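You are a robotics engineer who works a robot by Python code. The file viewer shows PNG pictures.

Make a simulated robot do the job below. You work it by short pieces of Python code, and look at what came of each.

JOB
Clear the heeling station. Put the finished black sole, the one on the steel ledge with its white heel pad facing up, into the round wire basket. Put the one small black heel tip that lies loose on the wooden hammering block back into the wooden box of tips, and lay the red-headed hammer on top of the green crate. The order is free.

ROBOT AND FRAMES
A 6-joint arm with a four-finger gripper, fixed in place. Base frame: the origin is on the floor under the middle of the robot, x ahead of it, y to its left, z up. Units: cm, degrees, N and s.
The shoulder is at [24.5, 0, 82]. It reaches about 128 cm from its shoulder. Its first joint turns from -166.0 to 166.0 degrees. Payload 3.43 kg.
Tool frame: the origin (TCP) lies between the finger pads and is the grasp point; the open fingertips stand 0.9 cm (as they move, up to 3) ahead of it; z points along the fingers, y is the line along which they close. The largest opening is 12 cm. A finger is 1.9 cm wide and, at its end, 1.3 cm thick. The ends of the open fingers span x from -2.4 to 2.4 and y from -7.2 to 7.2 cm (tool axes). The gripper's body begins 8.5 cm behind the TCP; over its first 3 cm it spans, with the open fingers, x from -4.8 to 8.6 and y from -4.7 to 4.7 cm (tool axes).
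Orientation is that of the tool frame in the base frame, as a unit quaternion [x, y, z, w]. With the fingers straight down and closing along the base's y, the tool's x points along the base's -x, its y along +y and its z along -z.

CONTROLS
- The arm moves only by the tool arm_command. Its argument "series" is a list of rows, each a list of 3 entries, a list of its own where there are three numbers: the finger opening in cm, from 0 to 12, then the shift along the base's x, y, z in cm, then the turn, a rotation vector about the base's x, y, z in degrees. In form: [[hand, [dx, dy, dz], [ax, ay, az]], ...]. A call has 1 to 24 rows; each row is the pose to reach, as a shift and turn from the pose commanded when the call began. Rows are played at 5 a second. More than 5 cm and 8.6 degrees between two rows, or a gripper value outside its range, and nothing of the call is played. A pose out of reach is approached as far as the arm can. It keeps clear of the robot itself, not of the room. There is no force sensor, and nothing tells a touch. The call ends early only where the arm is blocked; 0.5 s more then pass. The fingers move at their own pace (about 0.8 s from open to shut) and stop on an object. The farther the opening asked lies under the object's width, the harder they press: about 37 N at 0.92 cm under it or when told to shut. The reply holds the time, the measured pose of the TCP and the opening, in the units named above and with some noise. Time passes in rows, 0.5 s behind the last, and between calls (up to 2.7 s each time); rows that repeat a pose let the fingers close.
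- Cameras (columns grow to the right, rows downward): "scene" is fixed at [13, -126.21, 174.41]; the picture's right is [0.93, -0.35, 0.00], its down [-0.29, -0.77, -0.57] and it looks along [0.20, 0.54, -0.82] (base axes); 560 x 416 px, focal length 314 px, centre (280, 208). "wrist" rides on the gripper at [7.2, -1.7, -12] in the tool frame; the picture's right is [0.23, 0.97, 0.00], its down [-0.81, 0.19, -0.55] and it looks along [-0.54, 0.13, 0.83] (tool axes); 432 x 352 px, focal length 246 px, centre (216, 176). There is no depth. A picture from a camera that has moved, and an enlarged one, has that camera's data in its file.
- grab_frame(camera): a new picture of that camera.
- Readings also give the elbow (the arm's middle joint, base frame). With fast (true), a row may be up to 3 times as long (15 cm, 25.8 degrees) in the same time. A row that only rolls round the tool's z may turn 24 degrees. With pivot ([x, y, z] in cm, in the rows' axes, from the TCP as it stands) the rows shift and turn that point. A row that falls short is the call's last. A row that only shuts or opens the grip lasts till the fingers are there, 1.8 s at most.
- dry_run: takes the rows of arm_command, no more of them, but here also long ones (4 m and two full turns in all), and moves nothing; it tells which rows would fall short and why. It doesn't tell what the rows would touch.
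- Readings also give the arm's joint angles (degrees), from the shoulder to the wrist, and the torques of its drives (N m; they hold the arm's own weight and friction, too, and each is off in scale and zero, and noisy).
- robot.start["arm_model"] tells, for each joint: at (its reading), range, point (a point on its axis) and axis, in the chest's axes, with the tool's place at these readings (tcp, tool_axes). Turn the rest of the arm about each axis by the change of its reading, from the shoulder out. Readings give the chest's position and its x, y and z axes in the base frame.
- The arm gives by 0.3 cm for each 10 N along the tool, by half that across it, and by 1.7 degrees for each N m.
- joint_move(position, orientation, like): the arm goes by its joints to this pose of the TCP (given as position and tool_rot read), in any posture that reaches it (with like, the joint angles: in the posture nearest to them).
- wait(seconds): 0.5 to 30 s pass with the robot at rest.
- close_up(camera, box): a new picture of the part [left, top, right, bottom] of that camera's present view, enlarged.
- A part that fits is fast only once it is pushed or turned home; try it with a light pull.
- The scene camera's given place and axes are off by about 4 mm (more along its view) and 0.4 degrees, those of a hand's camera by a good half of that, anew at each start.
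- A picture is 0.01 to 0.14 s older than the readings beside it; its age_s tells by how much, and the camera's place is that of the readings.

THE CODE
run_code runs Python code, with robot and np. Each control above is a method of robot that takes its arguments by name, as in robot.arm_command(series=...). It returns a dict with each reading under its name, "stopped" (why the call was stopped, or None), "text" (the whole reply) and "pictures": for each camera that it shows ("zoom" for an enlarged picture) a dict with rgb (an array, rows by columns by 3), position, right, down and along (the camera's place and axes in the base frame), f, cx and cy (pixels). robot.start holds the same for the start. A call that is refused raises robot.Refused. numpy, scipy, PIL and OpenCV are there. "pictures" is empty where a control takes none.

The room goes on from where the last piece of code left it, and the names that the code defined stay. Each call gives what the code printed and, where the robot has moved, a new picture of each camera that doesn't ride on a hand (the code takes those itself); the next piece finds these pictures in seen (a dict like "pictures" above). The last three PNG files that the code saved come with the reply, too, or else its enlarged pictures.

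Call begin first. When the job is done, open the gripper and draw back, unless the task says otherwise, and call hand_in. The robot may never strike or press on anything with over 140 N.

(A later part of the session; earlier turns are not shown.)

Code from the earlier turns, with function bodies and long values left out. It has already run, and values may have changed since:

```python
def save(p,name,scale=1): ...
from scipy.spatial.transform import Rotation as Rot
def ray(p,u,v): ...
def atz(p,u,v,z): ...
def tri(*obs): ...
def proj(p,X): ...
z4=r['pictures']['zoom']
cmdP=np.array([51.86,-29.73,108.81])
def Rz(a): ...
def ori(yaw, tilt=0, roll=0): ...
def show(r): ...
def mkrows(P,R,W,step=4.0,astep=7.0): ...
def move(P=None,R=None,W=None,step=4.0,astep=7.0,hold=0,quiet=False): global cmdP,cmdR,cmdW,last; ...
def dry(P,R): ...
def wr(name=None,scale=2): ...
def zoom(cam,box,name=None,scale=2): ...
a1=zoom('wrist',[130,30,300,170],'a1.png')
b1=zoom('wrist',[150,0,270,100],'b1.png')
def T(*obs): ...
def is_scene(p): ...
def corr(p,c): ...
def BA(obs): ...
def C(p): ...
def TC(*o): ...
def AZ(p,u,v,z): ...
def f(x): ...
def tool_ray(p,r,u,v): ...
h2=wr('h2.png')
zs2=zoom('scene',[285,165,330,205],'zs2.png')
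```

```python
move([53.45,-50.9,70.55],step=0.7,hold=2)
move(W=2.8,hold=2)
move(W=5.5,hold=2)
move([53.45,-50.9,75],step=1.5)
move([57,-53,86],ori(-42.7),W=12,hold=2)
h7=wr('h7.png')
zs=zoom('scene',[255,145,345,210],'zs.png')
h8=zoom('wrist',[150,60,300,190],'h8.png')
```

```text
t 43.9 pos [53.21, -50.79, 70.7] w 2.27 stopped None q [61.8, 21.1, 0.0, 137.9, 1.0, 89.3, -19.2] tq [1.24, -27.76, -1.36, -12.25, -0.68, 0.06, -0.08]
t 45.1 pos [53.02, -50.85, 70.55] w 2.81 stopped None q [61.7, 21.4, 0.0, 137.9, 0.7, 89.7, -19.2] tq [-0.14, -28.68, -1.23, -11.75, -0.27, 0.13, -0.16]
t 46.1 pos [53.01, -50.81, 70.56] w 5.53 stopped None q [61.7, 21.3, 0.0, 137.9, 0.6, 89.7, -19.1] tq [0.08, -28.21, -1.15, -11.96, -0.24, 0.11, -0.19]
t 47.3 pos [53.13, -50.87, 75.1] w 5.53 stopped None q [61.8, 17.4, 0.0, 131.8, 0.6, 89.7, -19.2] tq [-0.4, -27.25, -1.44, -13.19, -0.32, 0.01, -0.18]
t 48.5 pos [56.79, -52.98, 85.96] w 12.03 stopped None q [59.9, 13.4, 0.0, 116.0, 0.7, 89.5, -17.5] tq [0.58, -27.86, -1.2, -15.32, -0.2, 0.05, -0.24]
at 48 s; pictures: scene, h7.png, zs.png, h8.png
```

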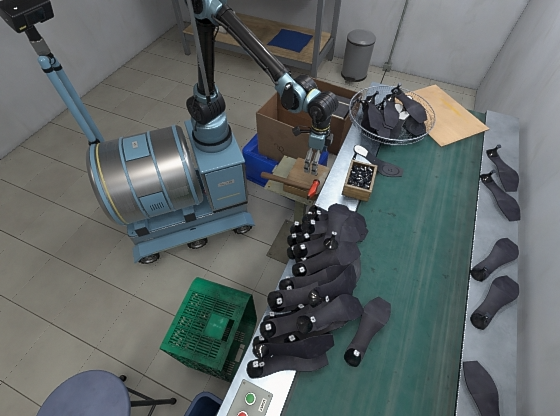

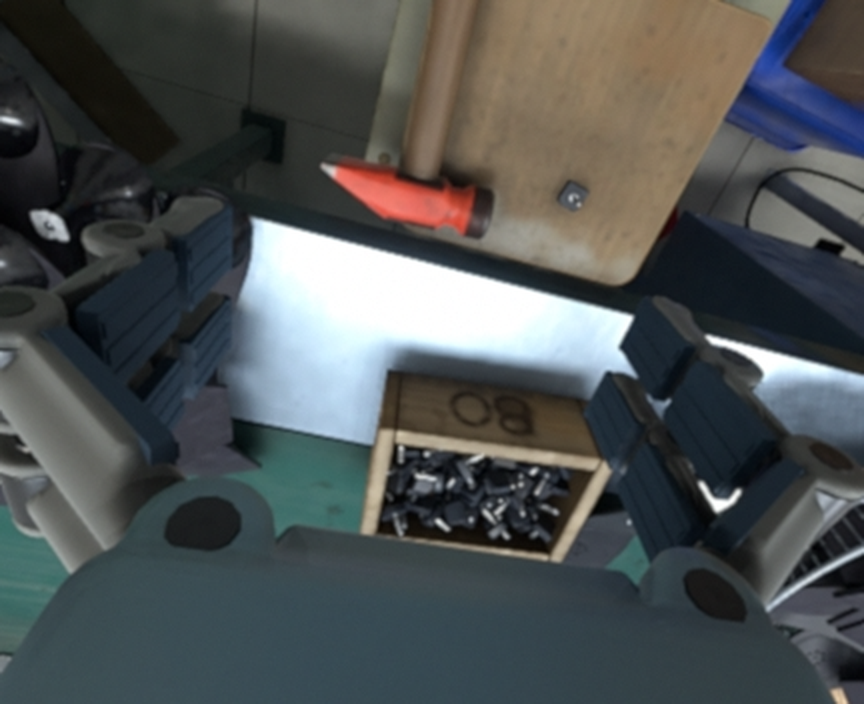

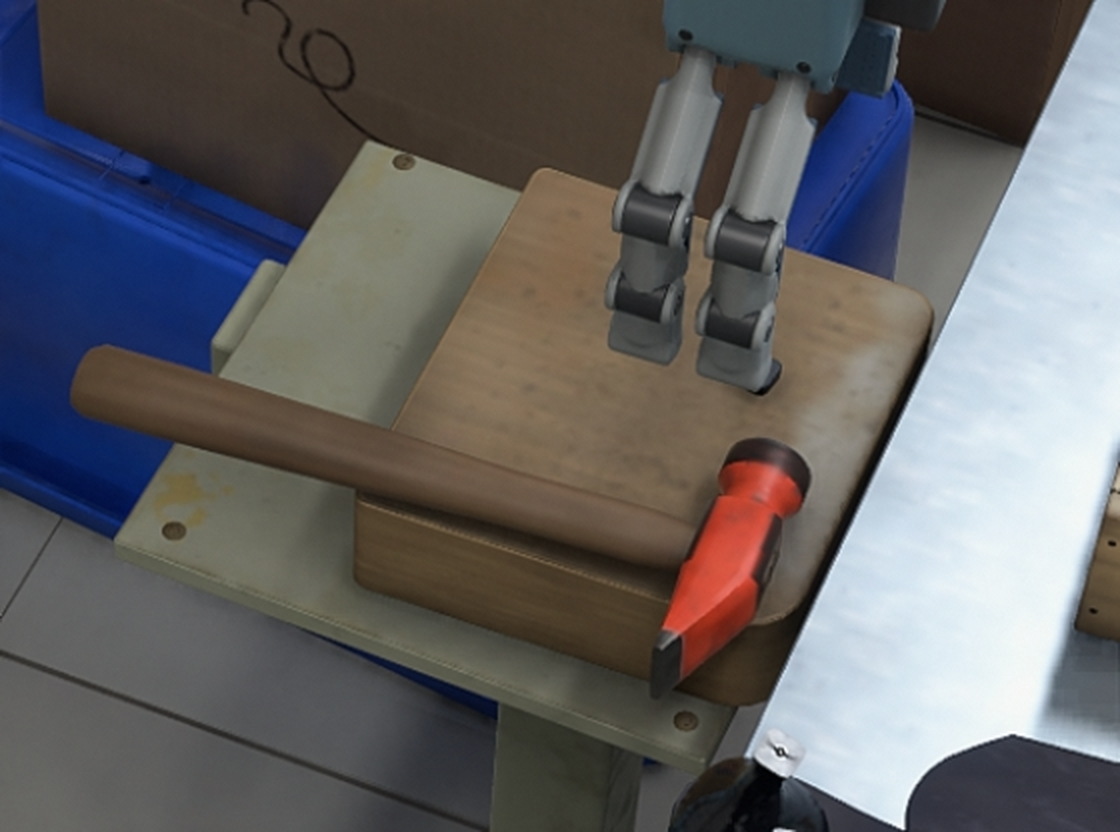

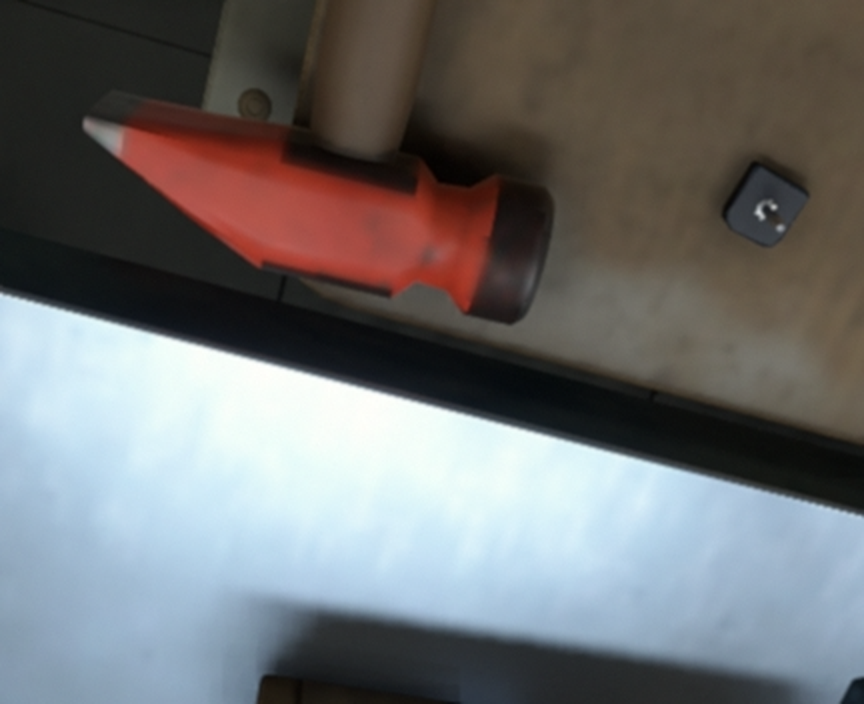

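```python
print('peen top',TC((h8,84,124),(zs,658,642),(a1,63,132)))
print('peen bot',TC((h8,110,91),(zs,653,697),(a1,88,119)))
def sl(P,yaw=-42.7):
    a=np.radians(yaw); return np.round([P[0]*np.cos(a)+P[1]*np.sin(a),-P[0]*np.sin(a)+P[1]*np.cos(a),P[2]],2)
print('peen',sl(TC((h8,84,124),(zs,658,642))[0]),sl(TC((h8,110,91),(zs,653,697))[0]))
for n,(u,v,z) in {'face rear':(548,188,68.4),'face front':(515,323,68.8),'face dome':(548,250,68.5),'body rear':(410,192,69.6),'body front':(390,292,69.6),'handle':(362,150,68.4),'ledge':(430,400,69.3)}.items():
    print(n,sl(AZ(h8,u,v,z)))
print('tip',TC((h8,766,211),(b1,510,324),(a1,378,466)),TC((h8,766,211),(b1,510,324),(zs2,735,180)))
print('pin top',TC((h8,780,228),(zs2,741,136),(a1,376,481)))
print([AZ(b1,u,v,67.45) for u,v in [(468,298),(533,270),(556,347),(490,374)]])
print([AZ(h8,u,v,67.45) for u,v in [(756,162),(811,193),(773,250),(722,219)]])
print('sole heel',TC((h7,47,225),(z4,780,752)),TC((h2,155,399),(z4,780,752)), sl(TC((h2,155,399),(z4,780,752))[0]))
print(sl(AZ(h7,252,225,70)),sl(AZ(h7,200,190,71)))
```

```text
peen top (array([ 52.57, -57.66,  69.89]), [0.08, 0.03, 0.09])
peen bot (array([ 52.6 , -57.67,  66.75]), [0.05, 0.02, 0.06])
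peen [77.72 -6.66 69.82] [77.76 -6.66 66.7 ]
face rear [77.12  3.13 68.4 ]
face front [80.1   3.23 68.8 ]
face dome [78.41  3.52 68.5 ]
body rear [77.59  0.12 69.6 ]
body front [79.78  0.21 69.6 ]
handle [77.29 -1.   68.4 ]
ledge [82.18  1.75 69.3 ]
tip (array([ 61.8 , -45.98,  67.79]), [0.04, 0.02, 0.04]) (array([ 61.88, -45.97,  67.47]), [0.09, 0.05, 0.04])
pin top (array([ 61.91, -45.95,  68.84]), [0.03, 0.05, 0.03])
[array([ 61.57, -46.94,  67.45]), array([ 60.77, -45.76,  67.45]), array([ 62.03, -44.95,  67.45]), array([ 62.84, -46.17,  67.45])]
[array([ 60.84, -45.74,  67.45]), array([ 62.09, -44.9 ,  67.45]), array([ 62.91, -46.1 ,  67.45]), array([ 61.66, -46.87,  67.45])]
sole heel (array([ 49.69, -67.6 ,  77.69]), [1.67, 1.67]) (array([ 52.57, -66.08,  74.64]), [0.01, 0.01]) [ 83.45 -12.91  74.64]
[ 81.95 -10.2   70.  ] [ 80.21 -12.72  71.  ]
at 48 s; pictures: none, as the robot has not moved
```

```python
def meas(n=4):
    rs=[robot.grab_frame(camera='wrist') for _ in range(n)]
    return np.mean([r['position'] for r in rs],0),np.mean([r['joint torques'] for r in rs],0),np.mean([r['width'] for r in rs])
move([63.2,-45.18,84],ori(33),W=3.2)
move([63.2,-45.18,74.5],step=2.5,hold=3)
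print(meas())
t1=wr('t1.png')
t2=zoom('wrist',[170,70,280,180],'t2.png')
zs=zoom('scene',[290,155,335,195],'zs.png')
```

```text
t 51.0 pos [63.08, -45.01, 84.19] w 3.2 stopped None q [50.6, 11.2, 0.0, 119.3, 0.5, 89.2, -83.9] tq [0.54, -25.65, -1.15, -15.34, -0.2, 0.13, -0.13]
t 52.5 pos [62.82, -45.08, 74.6] w 3.2 stopped None q [50.6, 18.0, 0.0, 132.1, 0.6, 89.2, -83.7] tq [-0.38, -27.28, -1.32, -13.32, -0.35, 0.11, -0.16]
Traceback (most recent call last):
  File "code22", line 7, in <module>
    print(meas())
          ~~~~^^
  File "code22", line 4, in meas
    return np.mean([r['position'] for r in rs],0),np.mean([r['joint torques'] for r in rs],0),np.mean([r['width'] for r in rs])
                    ~^^^^^^^^^^^^
KeyError: 'position'
at 53 s; pictures: scene
```

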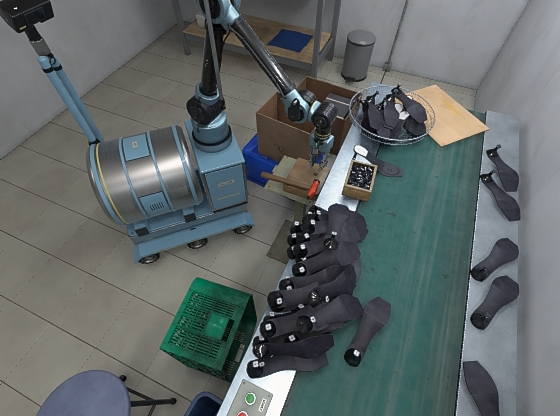

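```python
def meas(n=3):
    rs=[robot.wait(seconds=0.5) for _ in range(n)]
    return np.mean([r['position'] for r in rs],0).round(2),np.mean([r['joint torques'] for r in rs],0).round(2),np.mean([r['width'] for r in rs]).round(2),rs[-1]['tool_rot']
m=meas();print(m)
t1=wr('t1.png')
t2=zoom('wrist',[170,70,280,180],'t2.png')
zs=zoom('scene',[290,155,335,195],'zs.png')
print(proj(C(t2),[61.85,-45.97,67.55])*2)
```

```text
(array([ 62.82, -45.08,  74.62]), array([  0.23, -27.66,  -1.35, -13.09,  -0.28,   0.08,  -0.2 ]), np.float64(3.2), [-0.286, 0.958, -0.002, 0.0])
[375.38416157 254.88278404]
at 54 s; pictures: scene, t1.png, t2.png, zs.png
```

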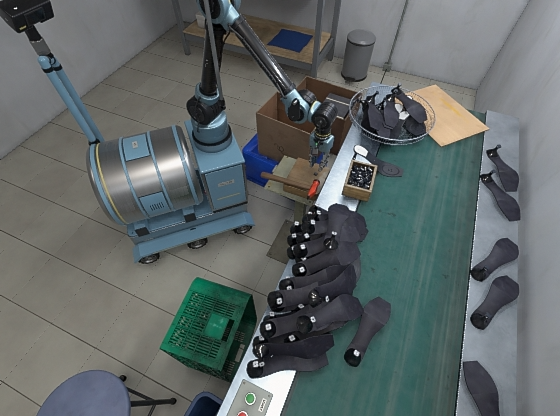

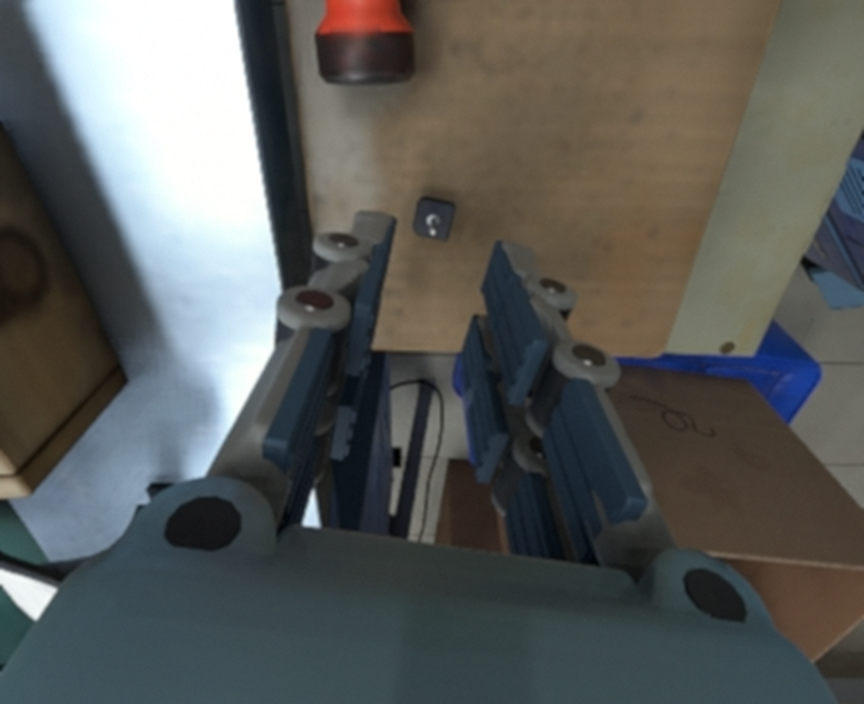

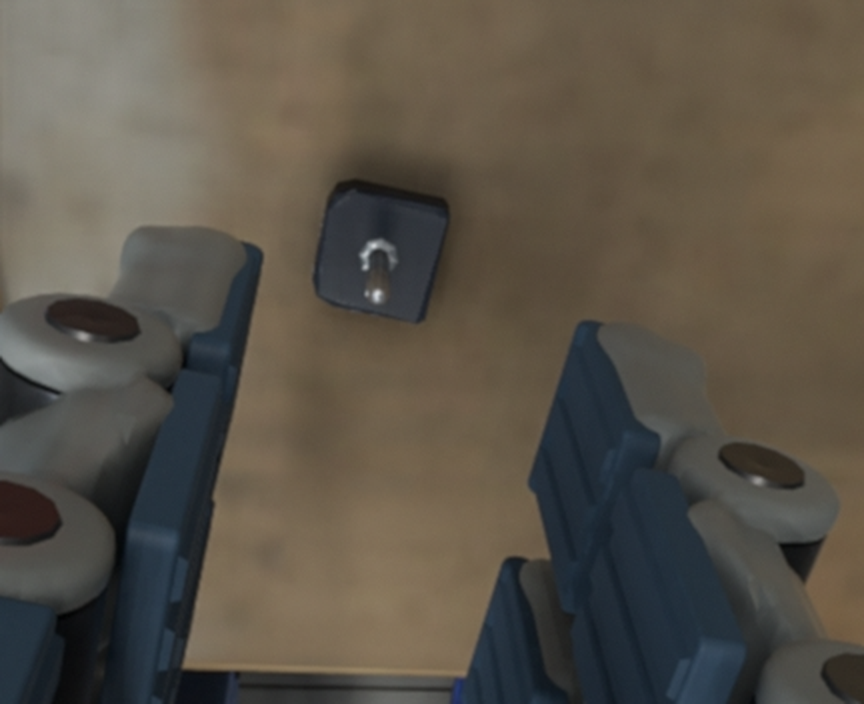

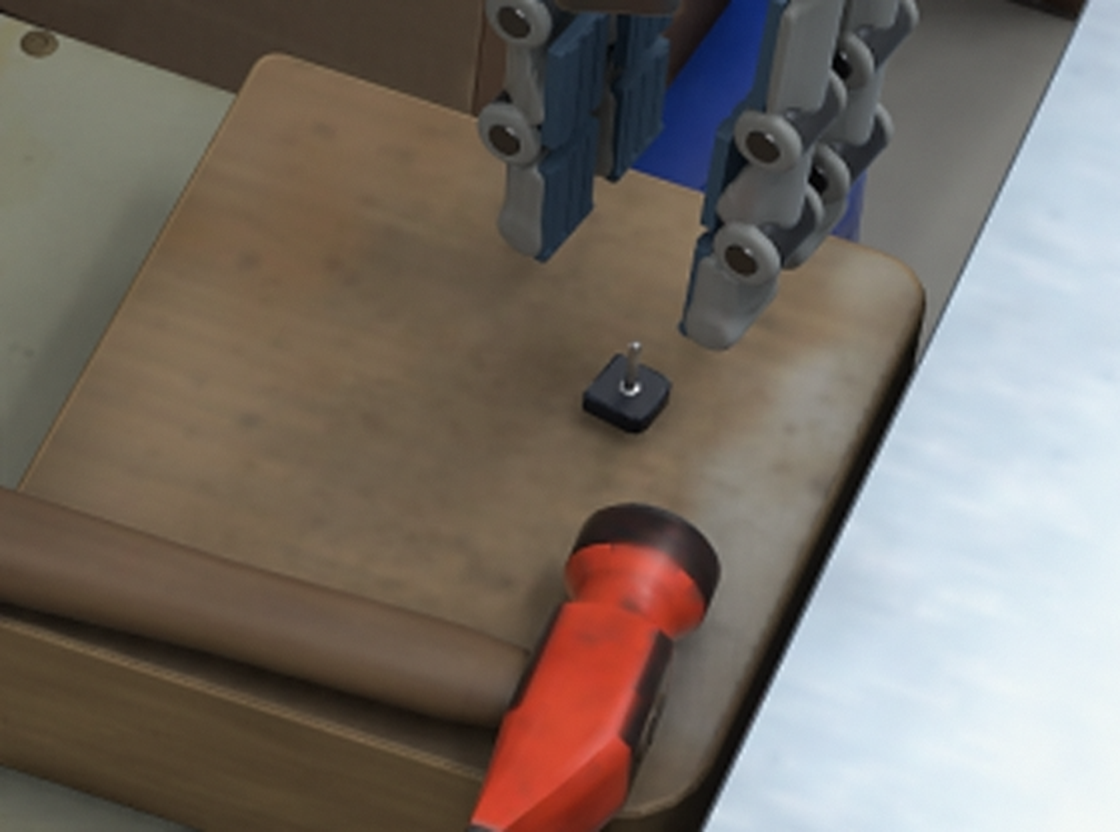

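```python
a=TC((t2,261,247),(zs,681,331));b=TC((t2,581,323),(zs,541,263));c=TC((t2,531,483),(zs,594,210));tp=TC((t2,379,256),(zs,630,387))
Rm=Rot.from_quat(m[3]).as_matrix()
for q in (a,b,c,tp): print(q,(Rm.T@(q[0]-m[0])).round(2))
print('tip low corner',TC((t2,345,181),(zs,634,434)),TC((t2,447,201),(zs,584,408)))
```

```text
(array([ 61.83, -47.65,  71.05]), [0.02, 0.02]) [ 2.23 -1.59  3.58]
(array([ 60.01, -44.72,  70.82]), [0.03, 0.03]) [2.15 1.86 3.8 ]
(array([ 61.65, -43.69,  70.81]), [0.03, 0.03]) [0.21 1.82 3.8 ]
(array([ 61.88, -45.88,  67.34]), [0.01, 0.01]) [ 1.22 -0.13  7.28]
tip low corner (array([ 61.65, -46.74,  66.82]), [0.0, 0.0]) (array([ 60.91, -45.69,  66.84]), [0.03, 0.03])
at 54 s; pictures: none, as the robot has not moved
```

```python
move([63.3,-45.35,71.5],step=1.2,W=2.6,hold=2)
move([63.3,-45.35,70.5],step=0.4,hold=2)
m=meas();print(m)
t3=zoom('wrist',[170,80,280,190],'t3.png')
zs=zoom('scene',[290,155,335,195],'zs.png')
```

```text
t 55.1 pos [63.14, -45.44, 71.52] w 2.6 stopped None q [50.8, 21.2, 0.0, 136.0, 1.0, 89.5, -83.9] tq [-0.32, -29.11, -1.22, -12.48, -0.31, 0.11, -0.17]
t 56.2 pos [62.96, -45.29, 70.57] w 2.6 stopped None q [50.8, 22.0, 0.0, 137.3, 1.0, 89.4, -83.9] tq [0.05, -29.32, -1.25, -11.99, -0.23, 0.19, -0.17]
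(array([ 62.96, -45.29,  70.57]), array([ 2.000e-02, -2.886e+01, -1.260e+00, -1.196e+01, -2.500e-01,
        6.000e-02, -1.900e-01]), np.float64(2.6), [-0.285, 0.958, 0.002, 0.004])
at 58 s; pictures: scene, t3.png, zs.png
```

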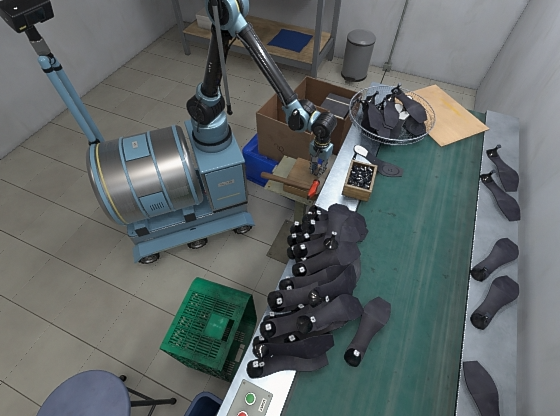

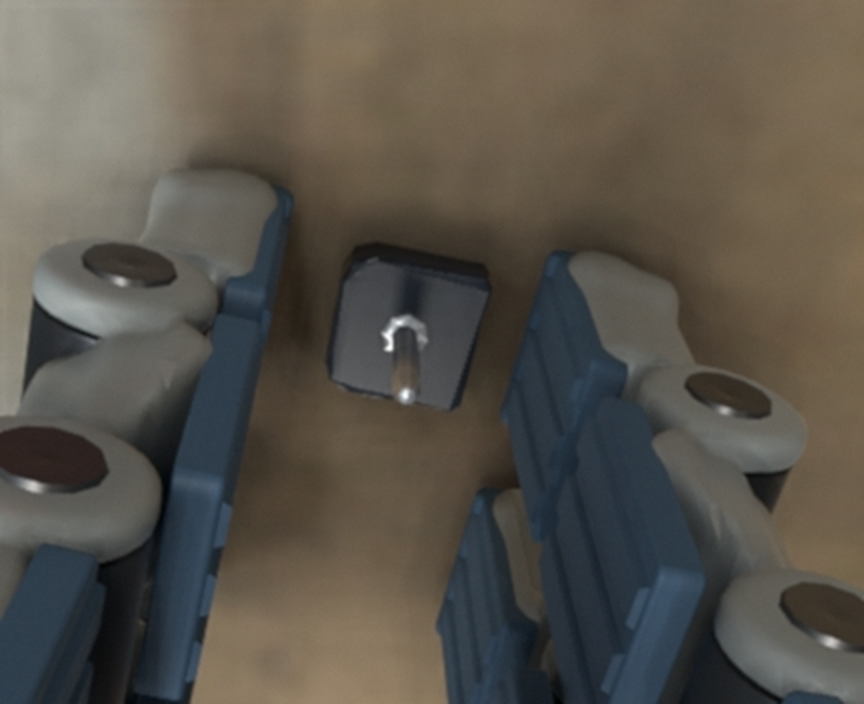

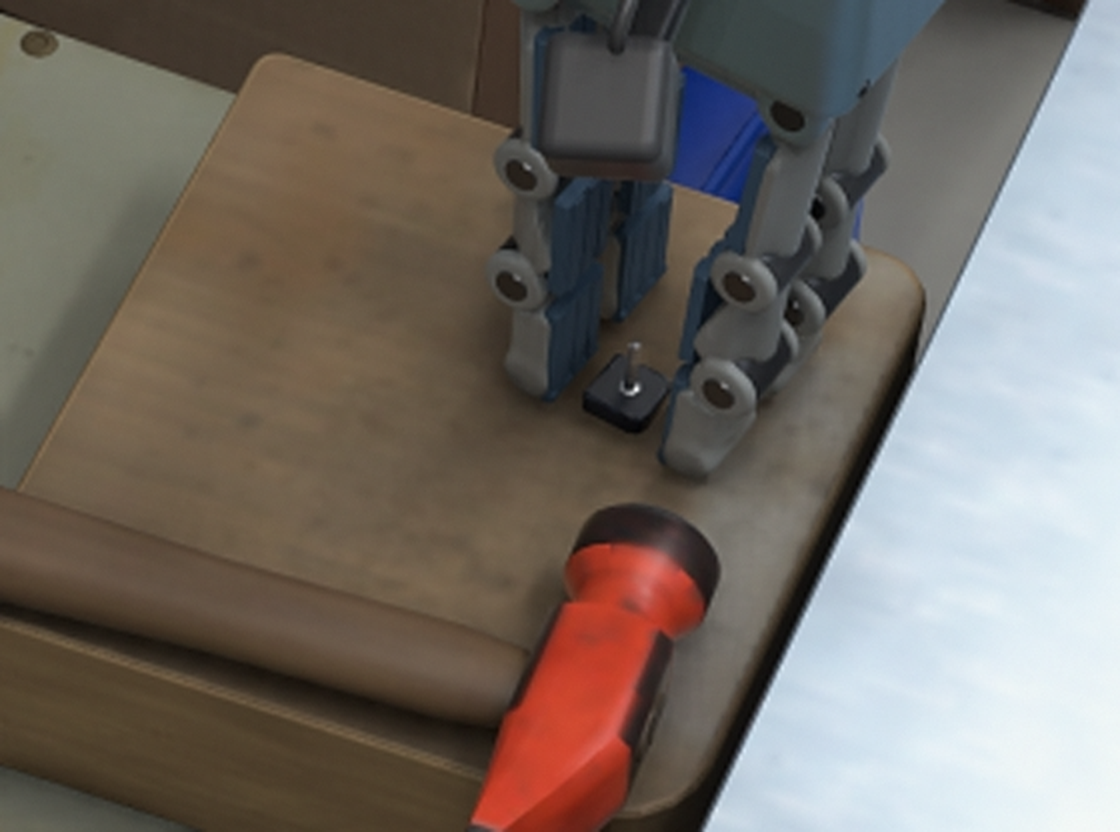

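```python
move([63.3,-45.35,70.42],W=1.9,hold=2)
move(W=1.05,hold=4)
t4=zoom('wrist',[170,80,280,190],'t4.png')
move(cmdP+[0,0,2.5],step=0.8,hold=2)
t5=zoom('wrist',[170,80,280,190],'t5.png')
zs=zoom('scene',[290,155,335,195],'zs.png')
```

```text
t 58.7 pos [62.96, -45.24, 70.57] w 1.88 stopped None q [50.7, 22.0, 0.0, 137.3, 0.9, 89.5, -83.9] tq [0.06, -29.02, -1.39, -11.98, -0.26, 0.11, -0.21]
t 60.1 pos [63.11, -45.22, 70.55] w 1.52 stopped None q [50.6, 22.1, 0.0, 137.3, 0.9, 89.5, -83.8] tq [0.12, -28.93, -1.34, -12.15, -0.26, 0.11, -0.19]
t 61.4 pos [63.08, -45.19, 72.9] w 1.52 stopped None q [50.7, 19.8, 0.0, 134.1, 0.9, 89.5, -83.8] tq [0.28, -27.84, -1.28, -12.35, -0.21, 0.07, -0.18]
at 61 s; pictures: scene, t4.png, t5.png, zs.png
```

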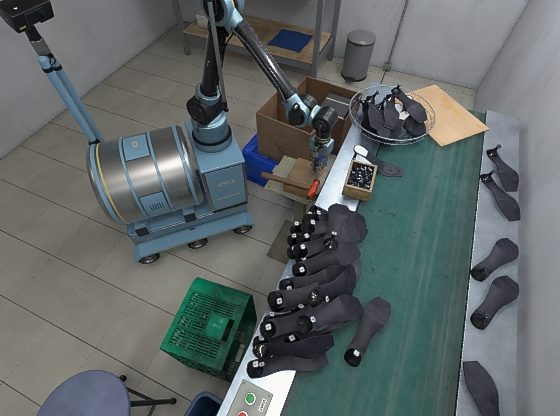

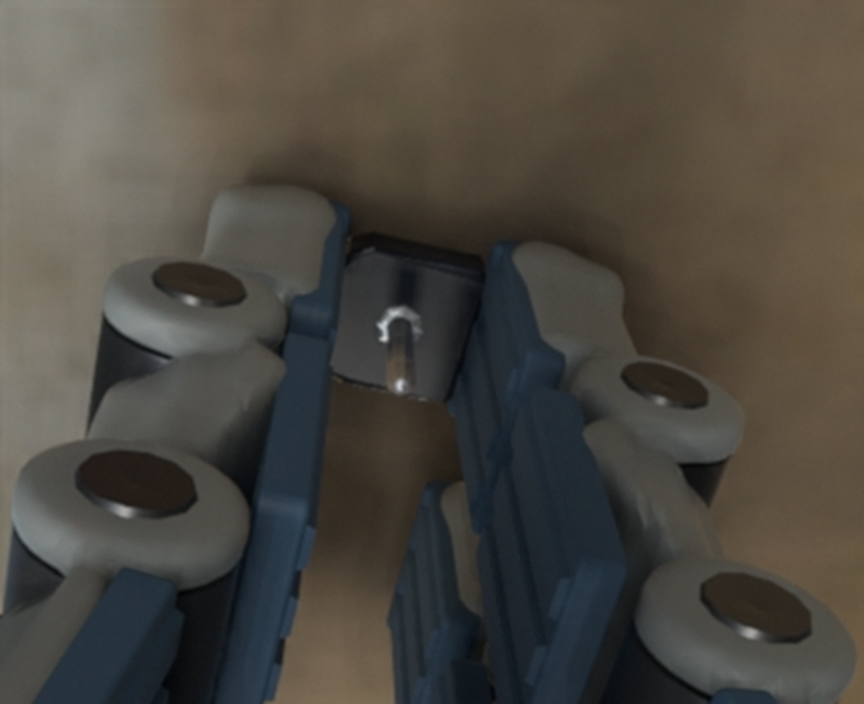

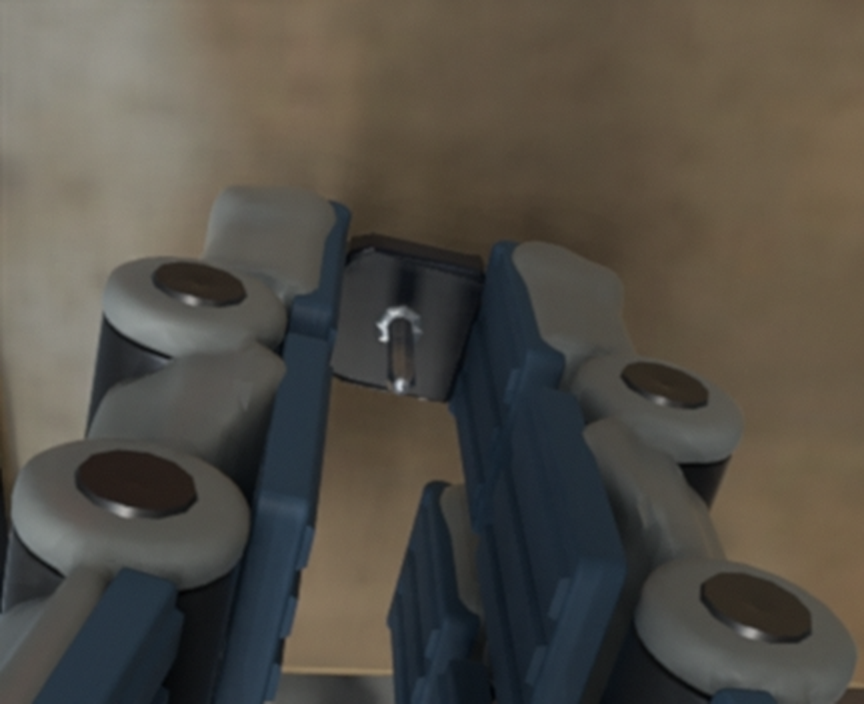

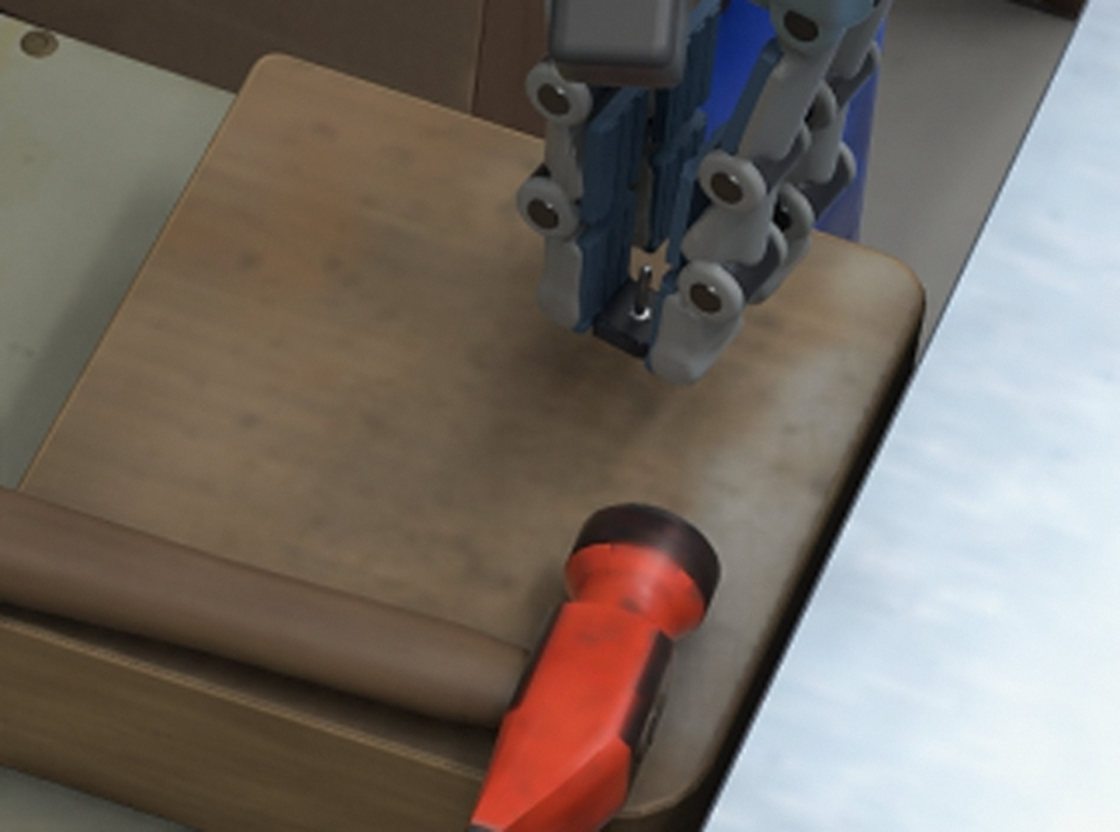

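```python
move([63.3,-45.35,86],step=3)
move([75.9,-58.9,86],ori(45),step=3,hold=2)
u1=zoom('wrist',[120,20,320,200],'u1.png')
zb=zoom('scene',[335,150,390,205],'zb.png')
```

```text
t 62.9 pos [63.16, -45.38, 86.2] w 1.52 stopped None q [50.8, 10.5, 0.0, 116.4, 0.9, 89.5, -83.9] tq [-0.25, -25.8, -1.47, -15.21, -0.12, 0.06, -0.19]
t 64.9 pos [75.7, -58.92, 86.13] w 1.52 stopped None q [49.9, 30.2, 0.0, 108.1, 0.9, 89.5, -94.9] tq [0.25, -38.44, -1.29, -16.31, -0.21, 0.03, -0.2]
at 65 s; pictures: scene, u1.png, zb.png
```

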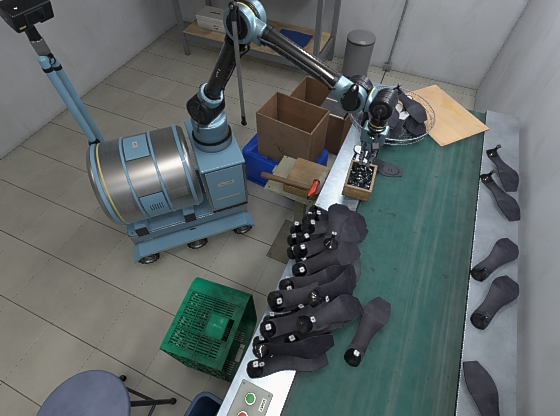

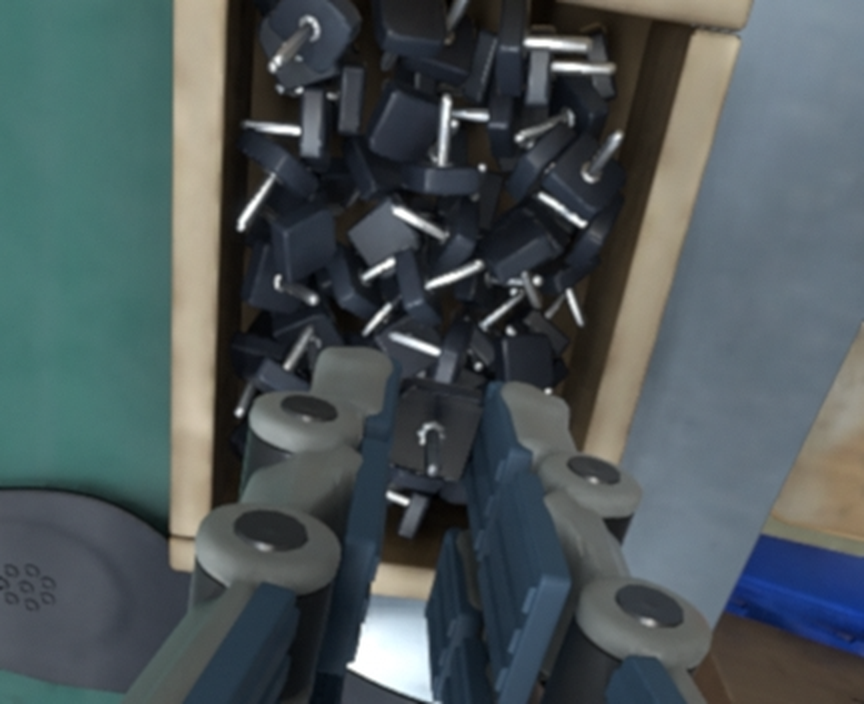

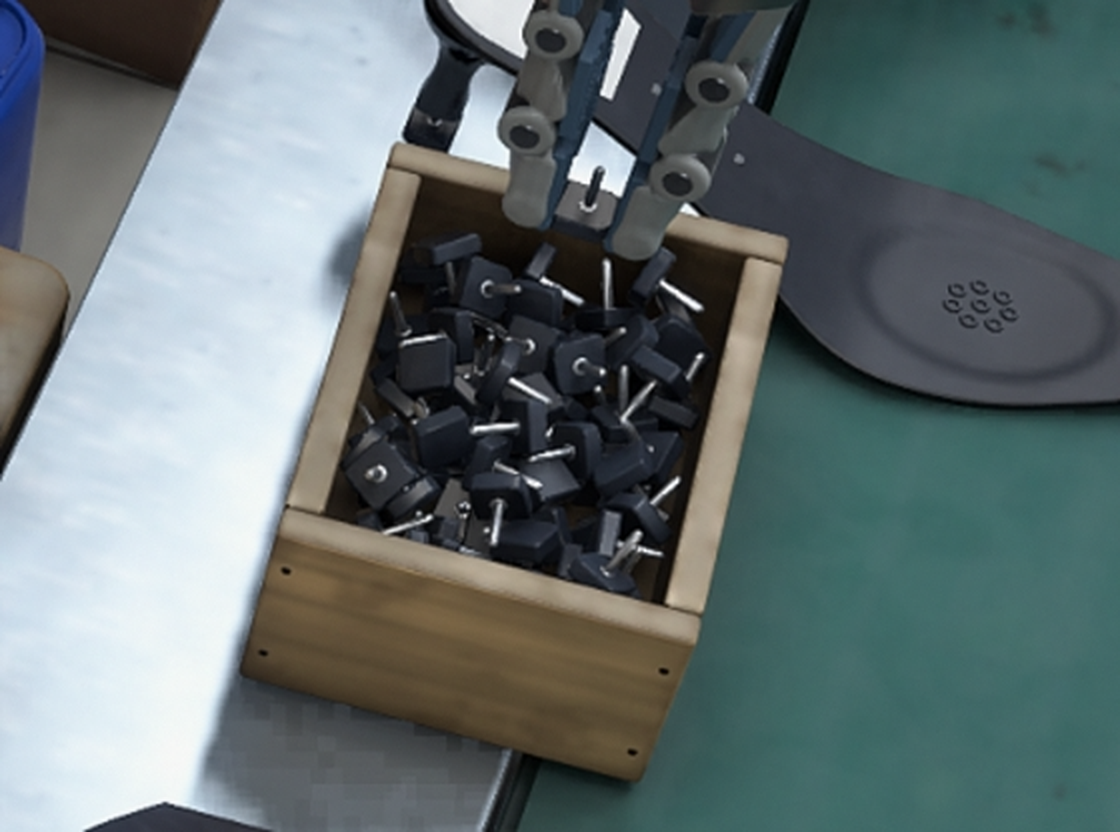

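```python
for o in [((u1,592,173),(zb,376,472)),((u1,310,28),(zb,612,569)),((u1,444,98),(zb,493,545)),((u1,443,163),(zb,498,503)),((u1,242,228),(zb,677,480)),((u1,430,285),(zb,516,427)),((u1,395,211),(zb,572,451)),((u1,430,433),(zb,590,205))]:
    print(TC(*o))
```

```text
(array([ 70.19, -60.1 ,  74.55]), [0.01, 0.01])
(array([ 73.95, -65.79,  75.38]), [0.08, 0.08])
(array([ 72.28, -63.1 ,  73.96]), [0.0, 0.0])
(array([ 72.97, -62.01,  74.22]), [0.0, 0.0])
(array([ 77.59, -63.36,  74.75]), [0.02, 0.02])
(array([ 74.63, -59.91,  74.4 ]), [0.03, 0.03])
(array([ 74.38, -62.2 ,  76.17]), [0.25, 0.25])
(array([ 74.67, -59.92,  83.28]), [0.01, 0.01])
at 65 s; pictures: none, as the robot has not moved
```

```python
move([76.7,-58.2,81.5],ori(48),step=2)
move([76.7,-58.2,79.1],step=0.8,hold=2)
zb1=zoom('scene',[335,150,390,205],'zb1.png')
move(W=2.6,hold=4)
move(cmdP+[0,0,8],step=2,hold=2)
u2=zoom('wrist',[120,20,320,200],'u2.png')
zb2=zoom('scene',[335,150,390,205],'zb2.png')
```

```text
t 65.9 pos [76.51, -58.07, 81.5] w 1.52 stopped None q [49.0, 32.0, 0.0, 113.2, 0.7, 89.5, -97.1] tq [0.19, -38.52, -1.28, -16.42, -0.2, 0.14, -0.11]
t 66.9 pos [76.46, -58.07, 79.15] w 1.52 stopped None q [49.0, 33.1, 0.0, 115.9, 0.7, 89.5, -97.1] tq [-0.1, -38.87, -1.11, -15.78, -0.36, 0.13, -0.14]
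t 68.3 pos [76.46, -58.02, 79.15] w 2.63 stopped None q [49.0, 33.1, 0.0, 115.9, 0.7, 89.5, -97.1] tq [-0.03, -38.73, -1.59, -15.8, -0.26, 0.06, -0.19]
t 69.8 pos [76.46, -58.09, 87.08] w 2.63 stopped None q [49.1, 29.7, 0.0, 107.0, 0.7, 89.5, -97.2] tq [0.27, -37.62, -1.25, -16.52, -0.15, 0.1, -0.25]
at 70 s; pictures: scene, zb1.png, u2.png, zb2.png
```

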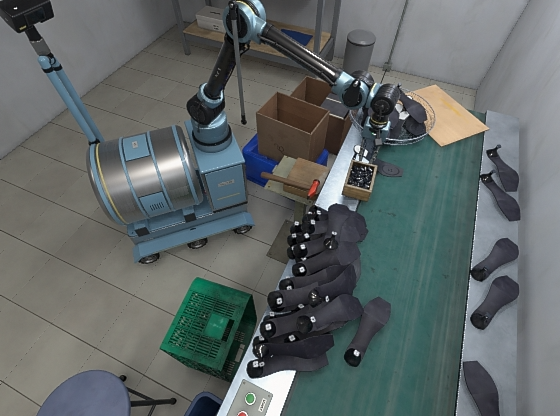

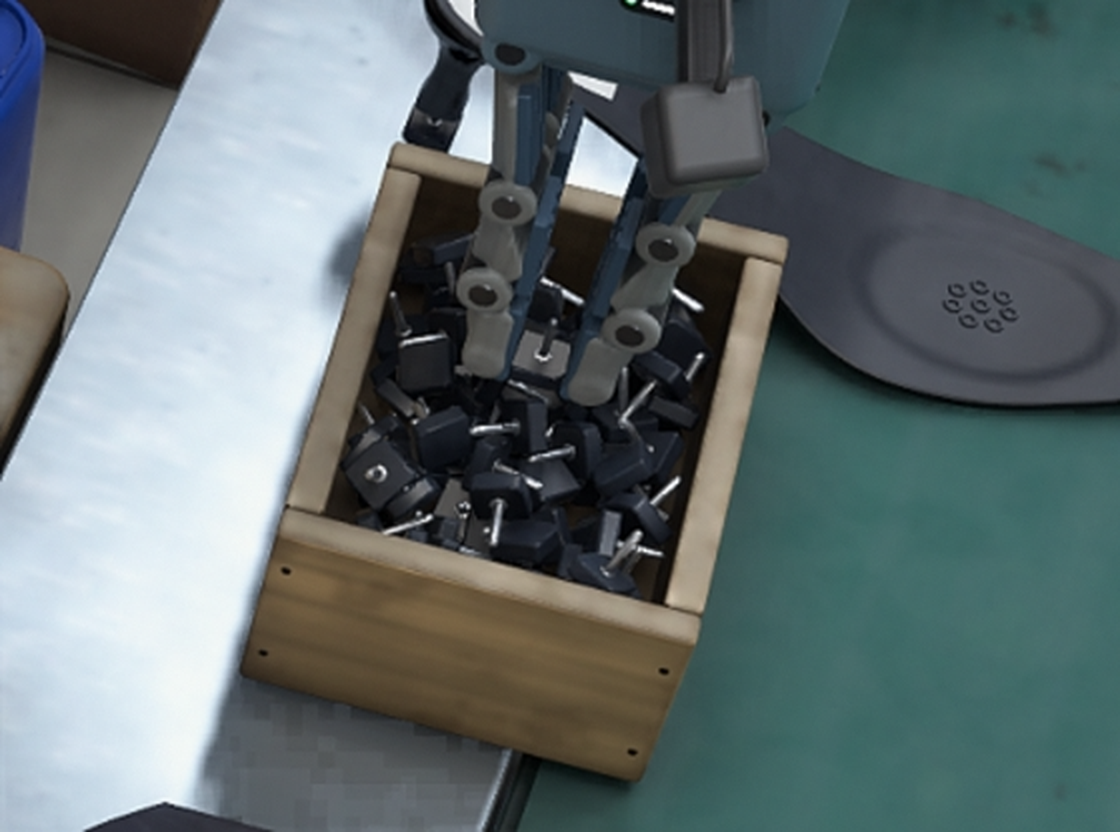

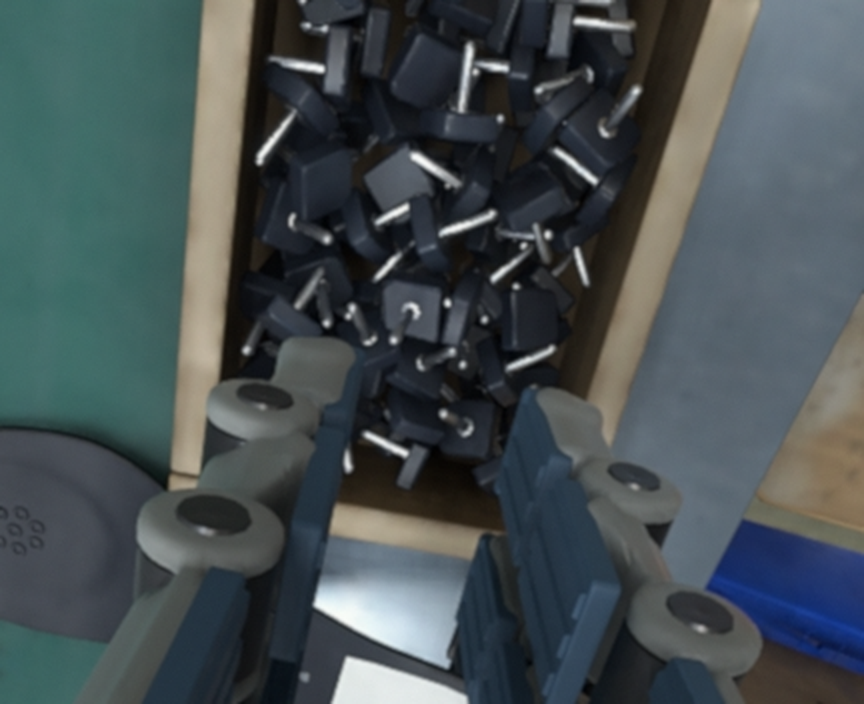

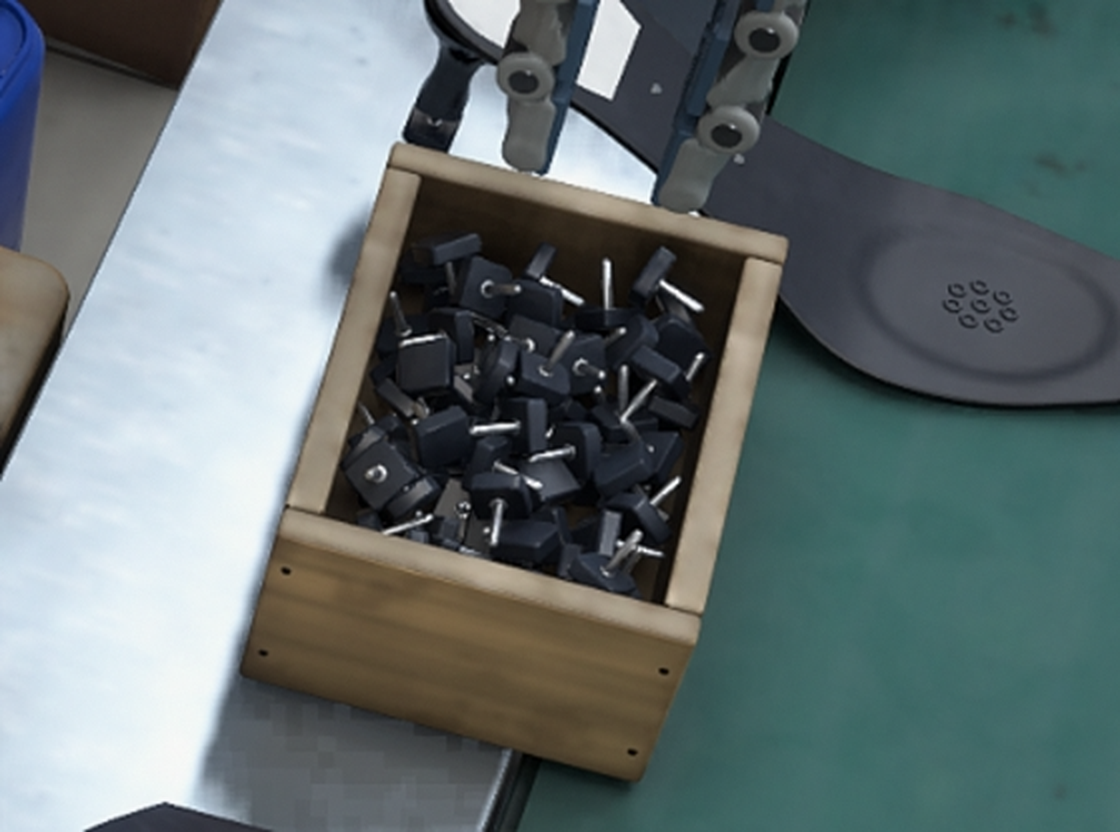

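```python
print('tip now',TC((u2,412,312),(zb2,547,371)))
move([66,-54,90],ori(0),W=12)
move([57.0,-54.6,86],ori(-42))
move([57.0,-54.6,78],step=2,hold=2)
m=meas(2);print(m, sl(m[0]))
g1=wr('g1.png')
zs=zoom('scene',[280,160,350,230],'zs.png')
```

```text
tip now (array([ 76.16, -58.78,  74.87]), [0.02, 0.02])
t 71.7 pos [65.61, -54.08, 89.93] w 11.94 stopped None q [53.8, 17.7, 0.0, 108.8, 0.9, 89.4, -53.9] tq [-0.28, -30.42, -1.36, -16.88, -0.3, 0.09, -0.23]
t 73.3 pos [56.68, -54.43, 86.03] w 11.94 stopped None q [60.7, 14.6, 0.0, 115.7, 0.9, 89.4, -18.9] tq [-0.37, -27.82, -0.93, -16.03, -0.31, 0.2, -0.22]
t 74.7 pos [56.75, -54.52, 78.26] w 11.94 stopped None q [60.6, 19.5, 0.0, 125.6, 0.8, 89.4, -18.4] tq [0.2, -29.37, -1.48, -14.42, -0.22, 0.18, -0.22]
(array([ 56.75, -54.52,  78.28]), array([  0.05, -29.72,  -1.21, -14.12,  -0.27,   0.11,  -0.18]), np.float64(11.94), [0.36, 0.933, -0.001, 0.002]) [78.68 -1.58 78.28]
at 76 s; pictures: scene, g1.png, zs.png
```

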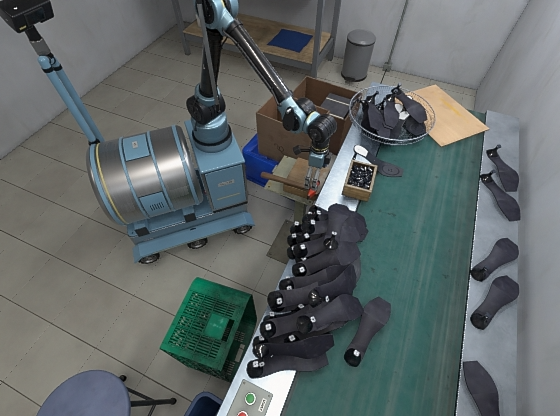

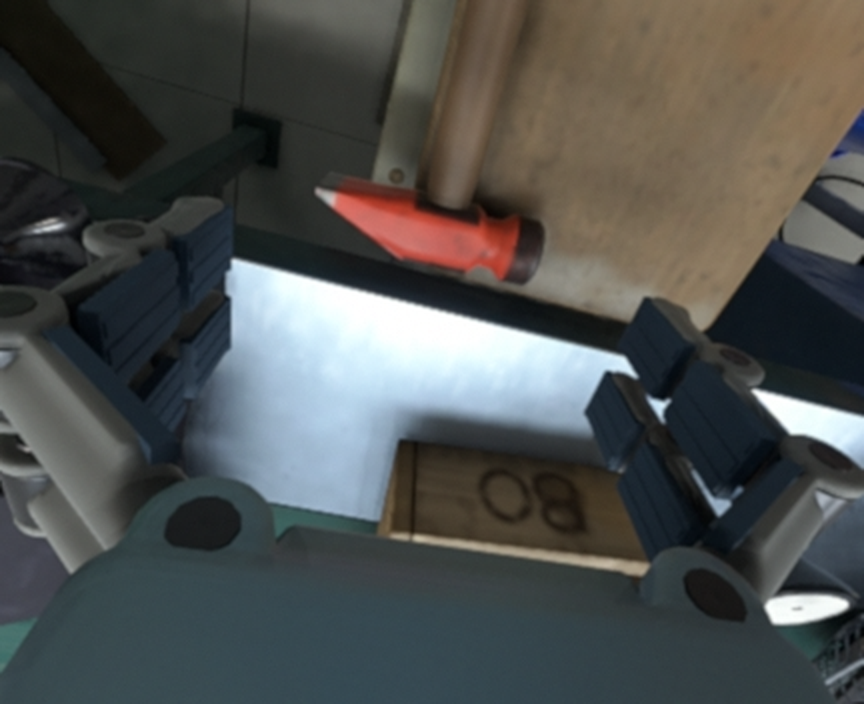

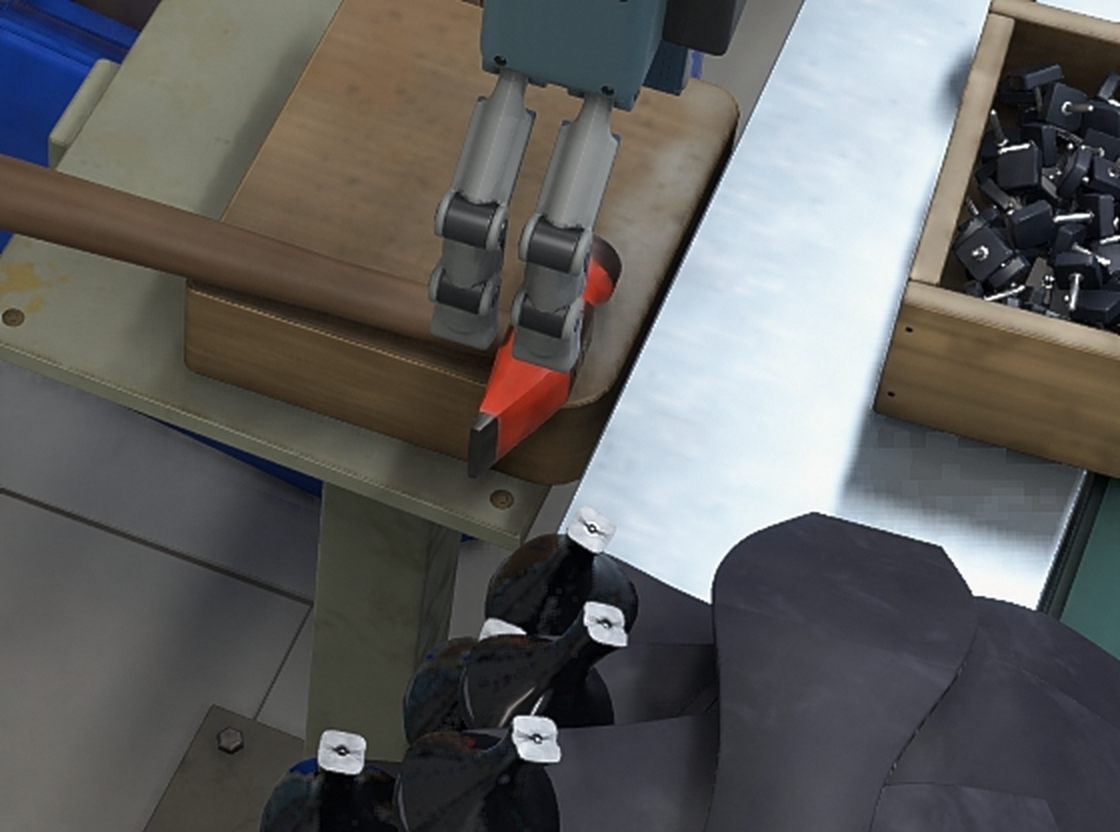

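```python
for z in (69.5,70.5,71.5):
    print(z,[sl(AZ(zs,u,v,z)) for u,v in [(555,533),(487,600),(637,600),(515,545)]])
    print('   ',[sl(AZ(h7,u,v,z)) for u,v in [(252,225),(235,198),(200,187),(245,265)]])
print(sl(TC((g1,316,190),(zs,476,425))[0]))
print(sl(AZ(g1,543,250,68.4)),sl(AZ(g1,540,222,68.3)),sl(AZ(g1,527,284,68.8)))
# finger tip corners (outer side) for reference
print(sl(TC((g1,172,203),(zs,433,334))[0]),TC((g1,172,203),(zs,433,334)))
```

```text
69.5 [array([81.72, -9.87, 69.5 ]), array([ 80.43, -13.39,  69.5 ]), array([ 85.18, -11.47,  69.5 ]), array([ 80.6 , -10.86,  69.5 ])]
    [array([ 82.16, -10.34,  69.5 ]), array([ 80.76, -11.35,  69.5 ]), array([ 80.59, -13.3 ,  69.5 ]), array([ 84.85, -10.68,  69.5 ])]
70.5 [array([ 81.85, -10.58,  70.5 ]), array([ 80.58, -14.07,  70.5 ]), array([ 85.28, -12.17,  70.5 ]), array([ 80.73, -11.56,  70.5 ])]
    [array([ 81.74, -10.06,  70.5 ]), array([ 80.39, -11.03,  70.5 ]), array([ 80.22, -12.91,  70.5 ]), array([ 84.34, -10.37,  70.5 ])]
71.5 [array([ 81.98, -11.28,  71.5 ]), array([ 80.73, -14.74,  71.5 ]), array([ 85.37, -12.86,  71.5 ]), array([ 80.88, -12.26,  71.5 ])]
    [array([81.31, -9.77, 71.5 ]), array([ 80.01, -10.71,  71.5 ]), array([ 79.85, -12.51,  71.5 ]), array([ 83.82, -10.08,  71.5 ])]
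[77.71 -6.69 69.78]
[78.37  3.7  68.4 ] [77.18  3.11 68.3 ] [80.03  3.44 68.8 ]
[76.49 -9.17 77.27] (array([ 49.99, -58.61,  77.27]), [0.03, 0.03])
at 76 s; pictures: none, as the robot has not moved
```

```python
move([57.05,-54.57,72.2],W=11.6,step=1.5,hold=2)
m=meas(2);print(m, sl(m[0]))
g2=zoom('wrist',[90,60,350,260],'g2.png')
zs=zoom('scene',[290,160,340,215],'zs.png')
```

```text
t 77.2 pos [56.78, -54.56, 72.25] w 11.57 stopped None q [60.4, 24.0, 0.0, 133.1, 0.7, 89.4, -18.3] tq [0.42, -30.53, -1.2, -12.73, -0.18, 0.21, -0.24]
(array([ 56.78, -54.56,  72.26]), array([ -0.08, -31.  ,  -1.36, -12.83,  -0.28,   0.12,  -0.18]), np.float64(11.57), [0.36, 0.933, -0.001, 0.002]) [78.73 -1.59 72.26]
at 78 s; pictures: scene, g2.png, zs.png
```

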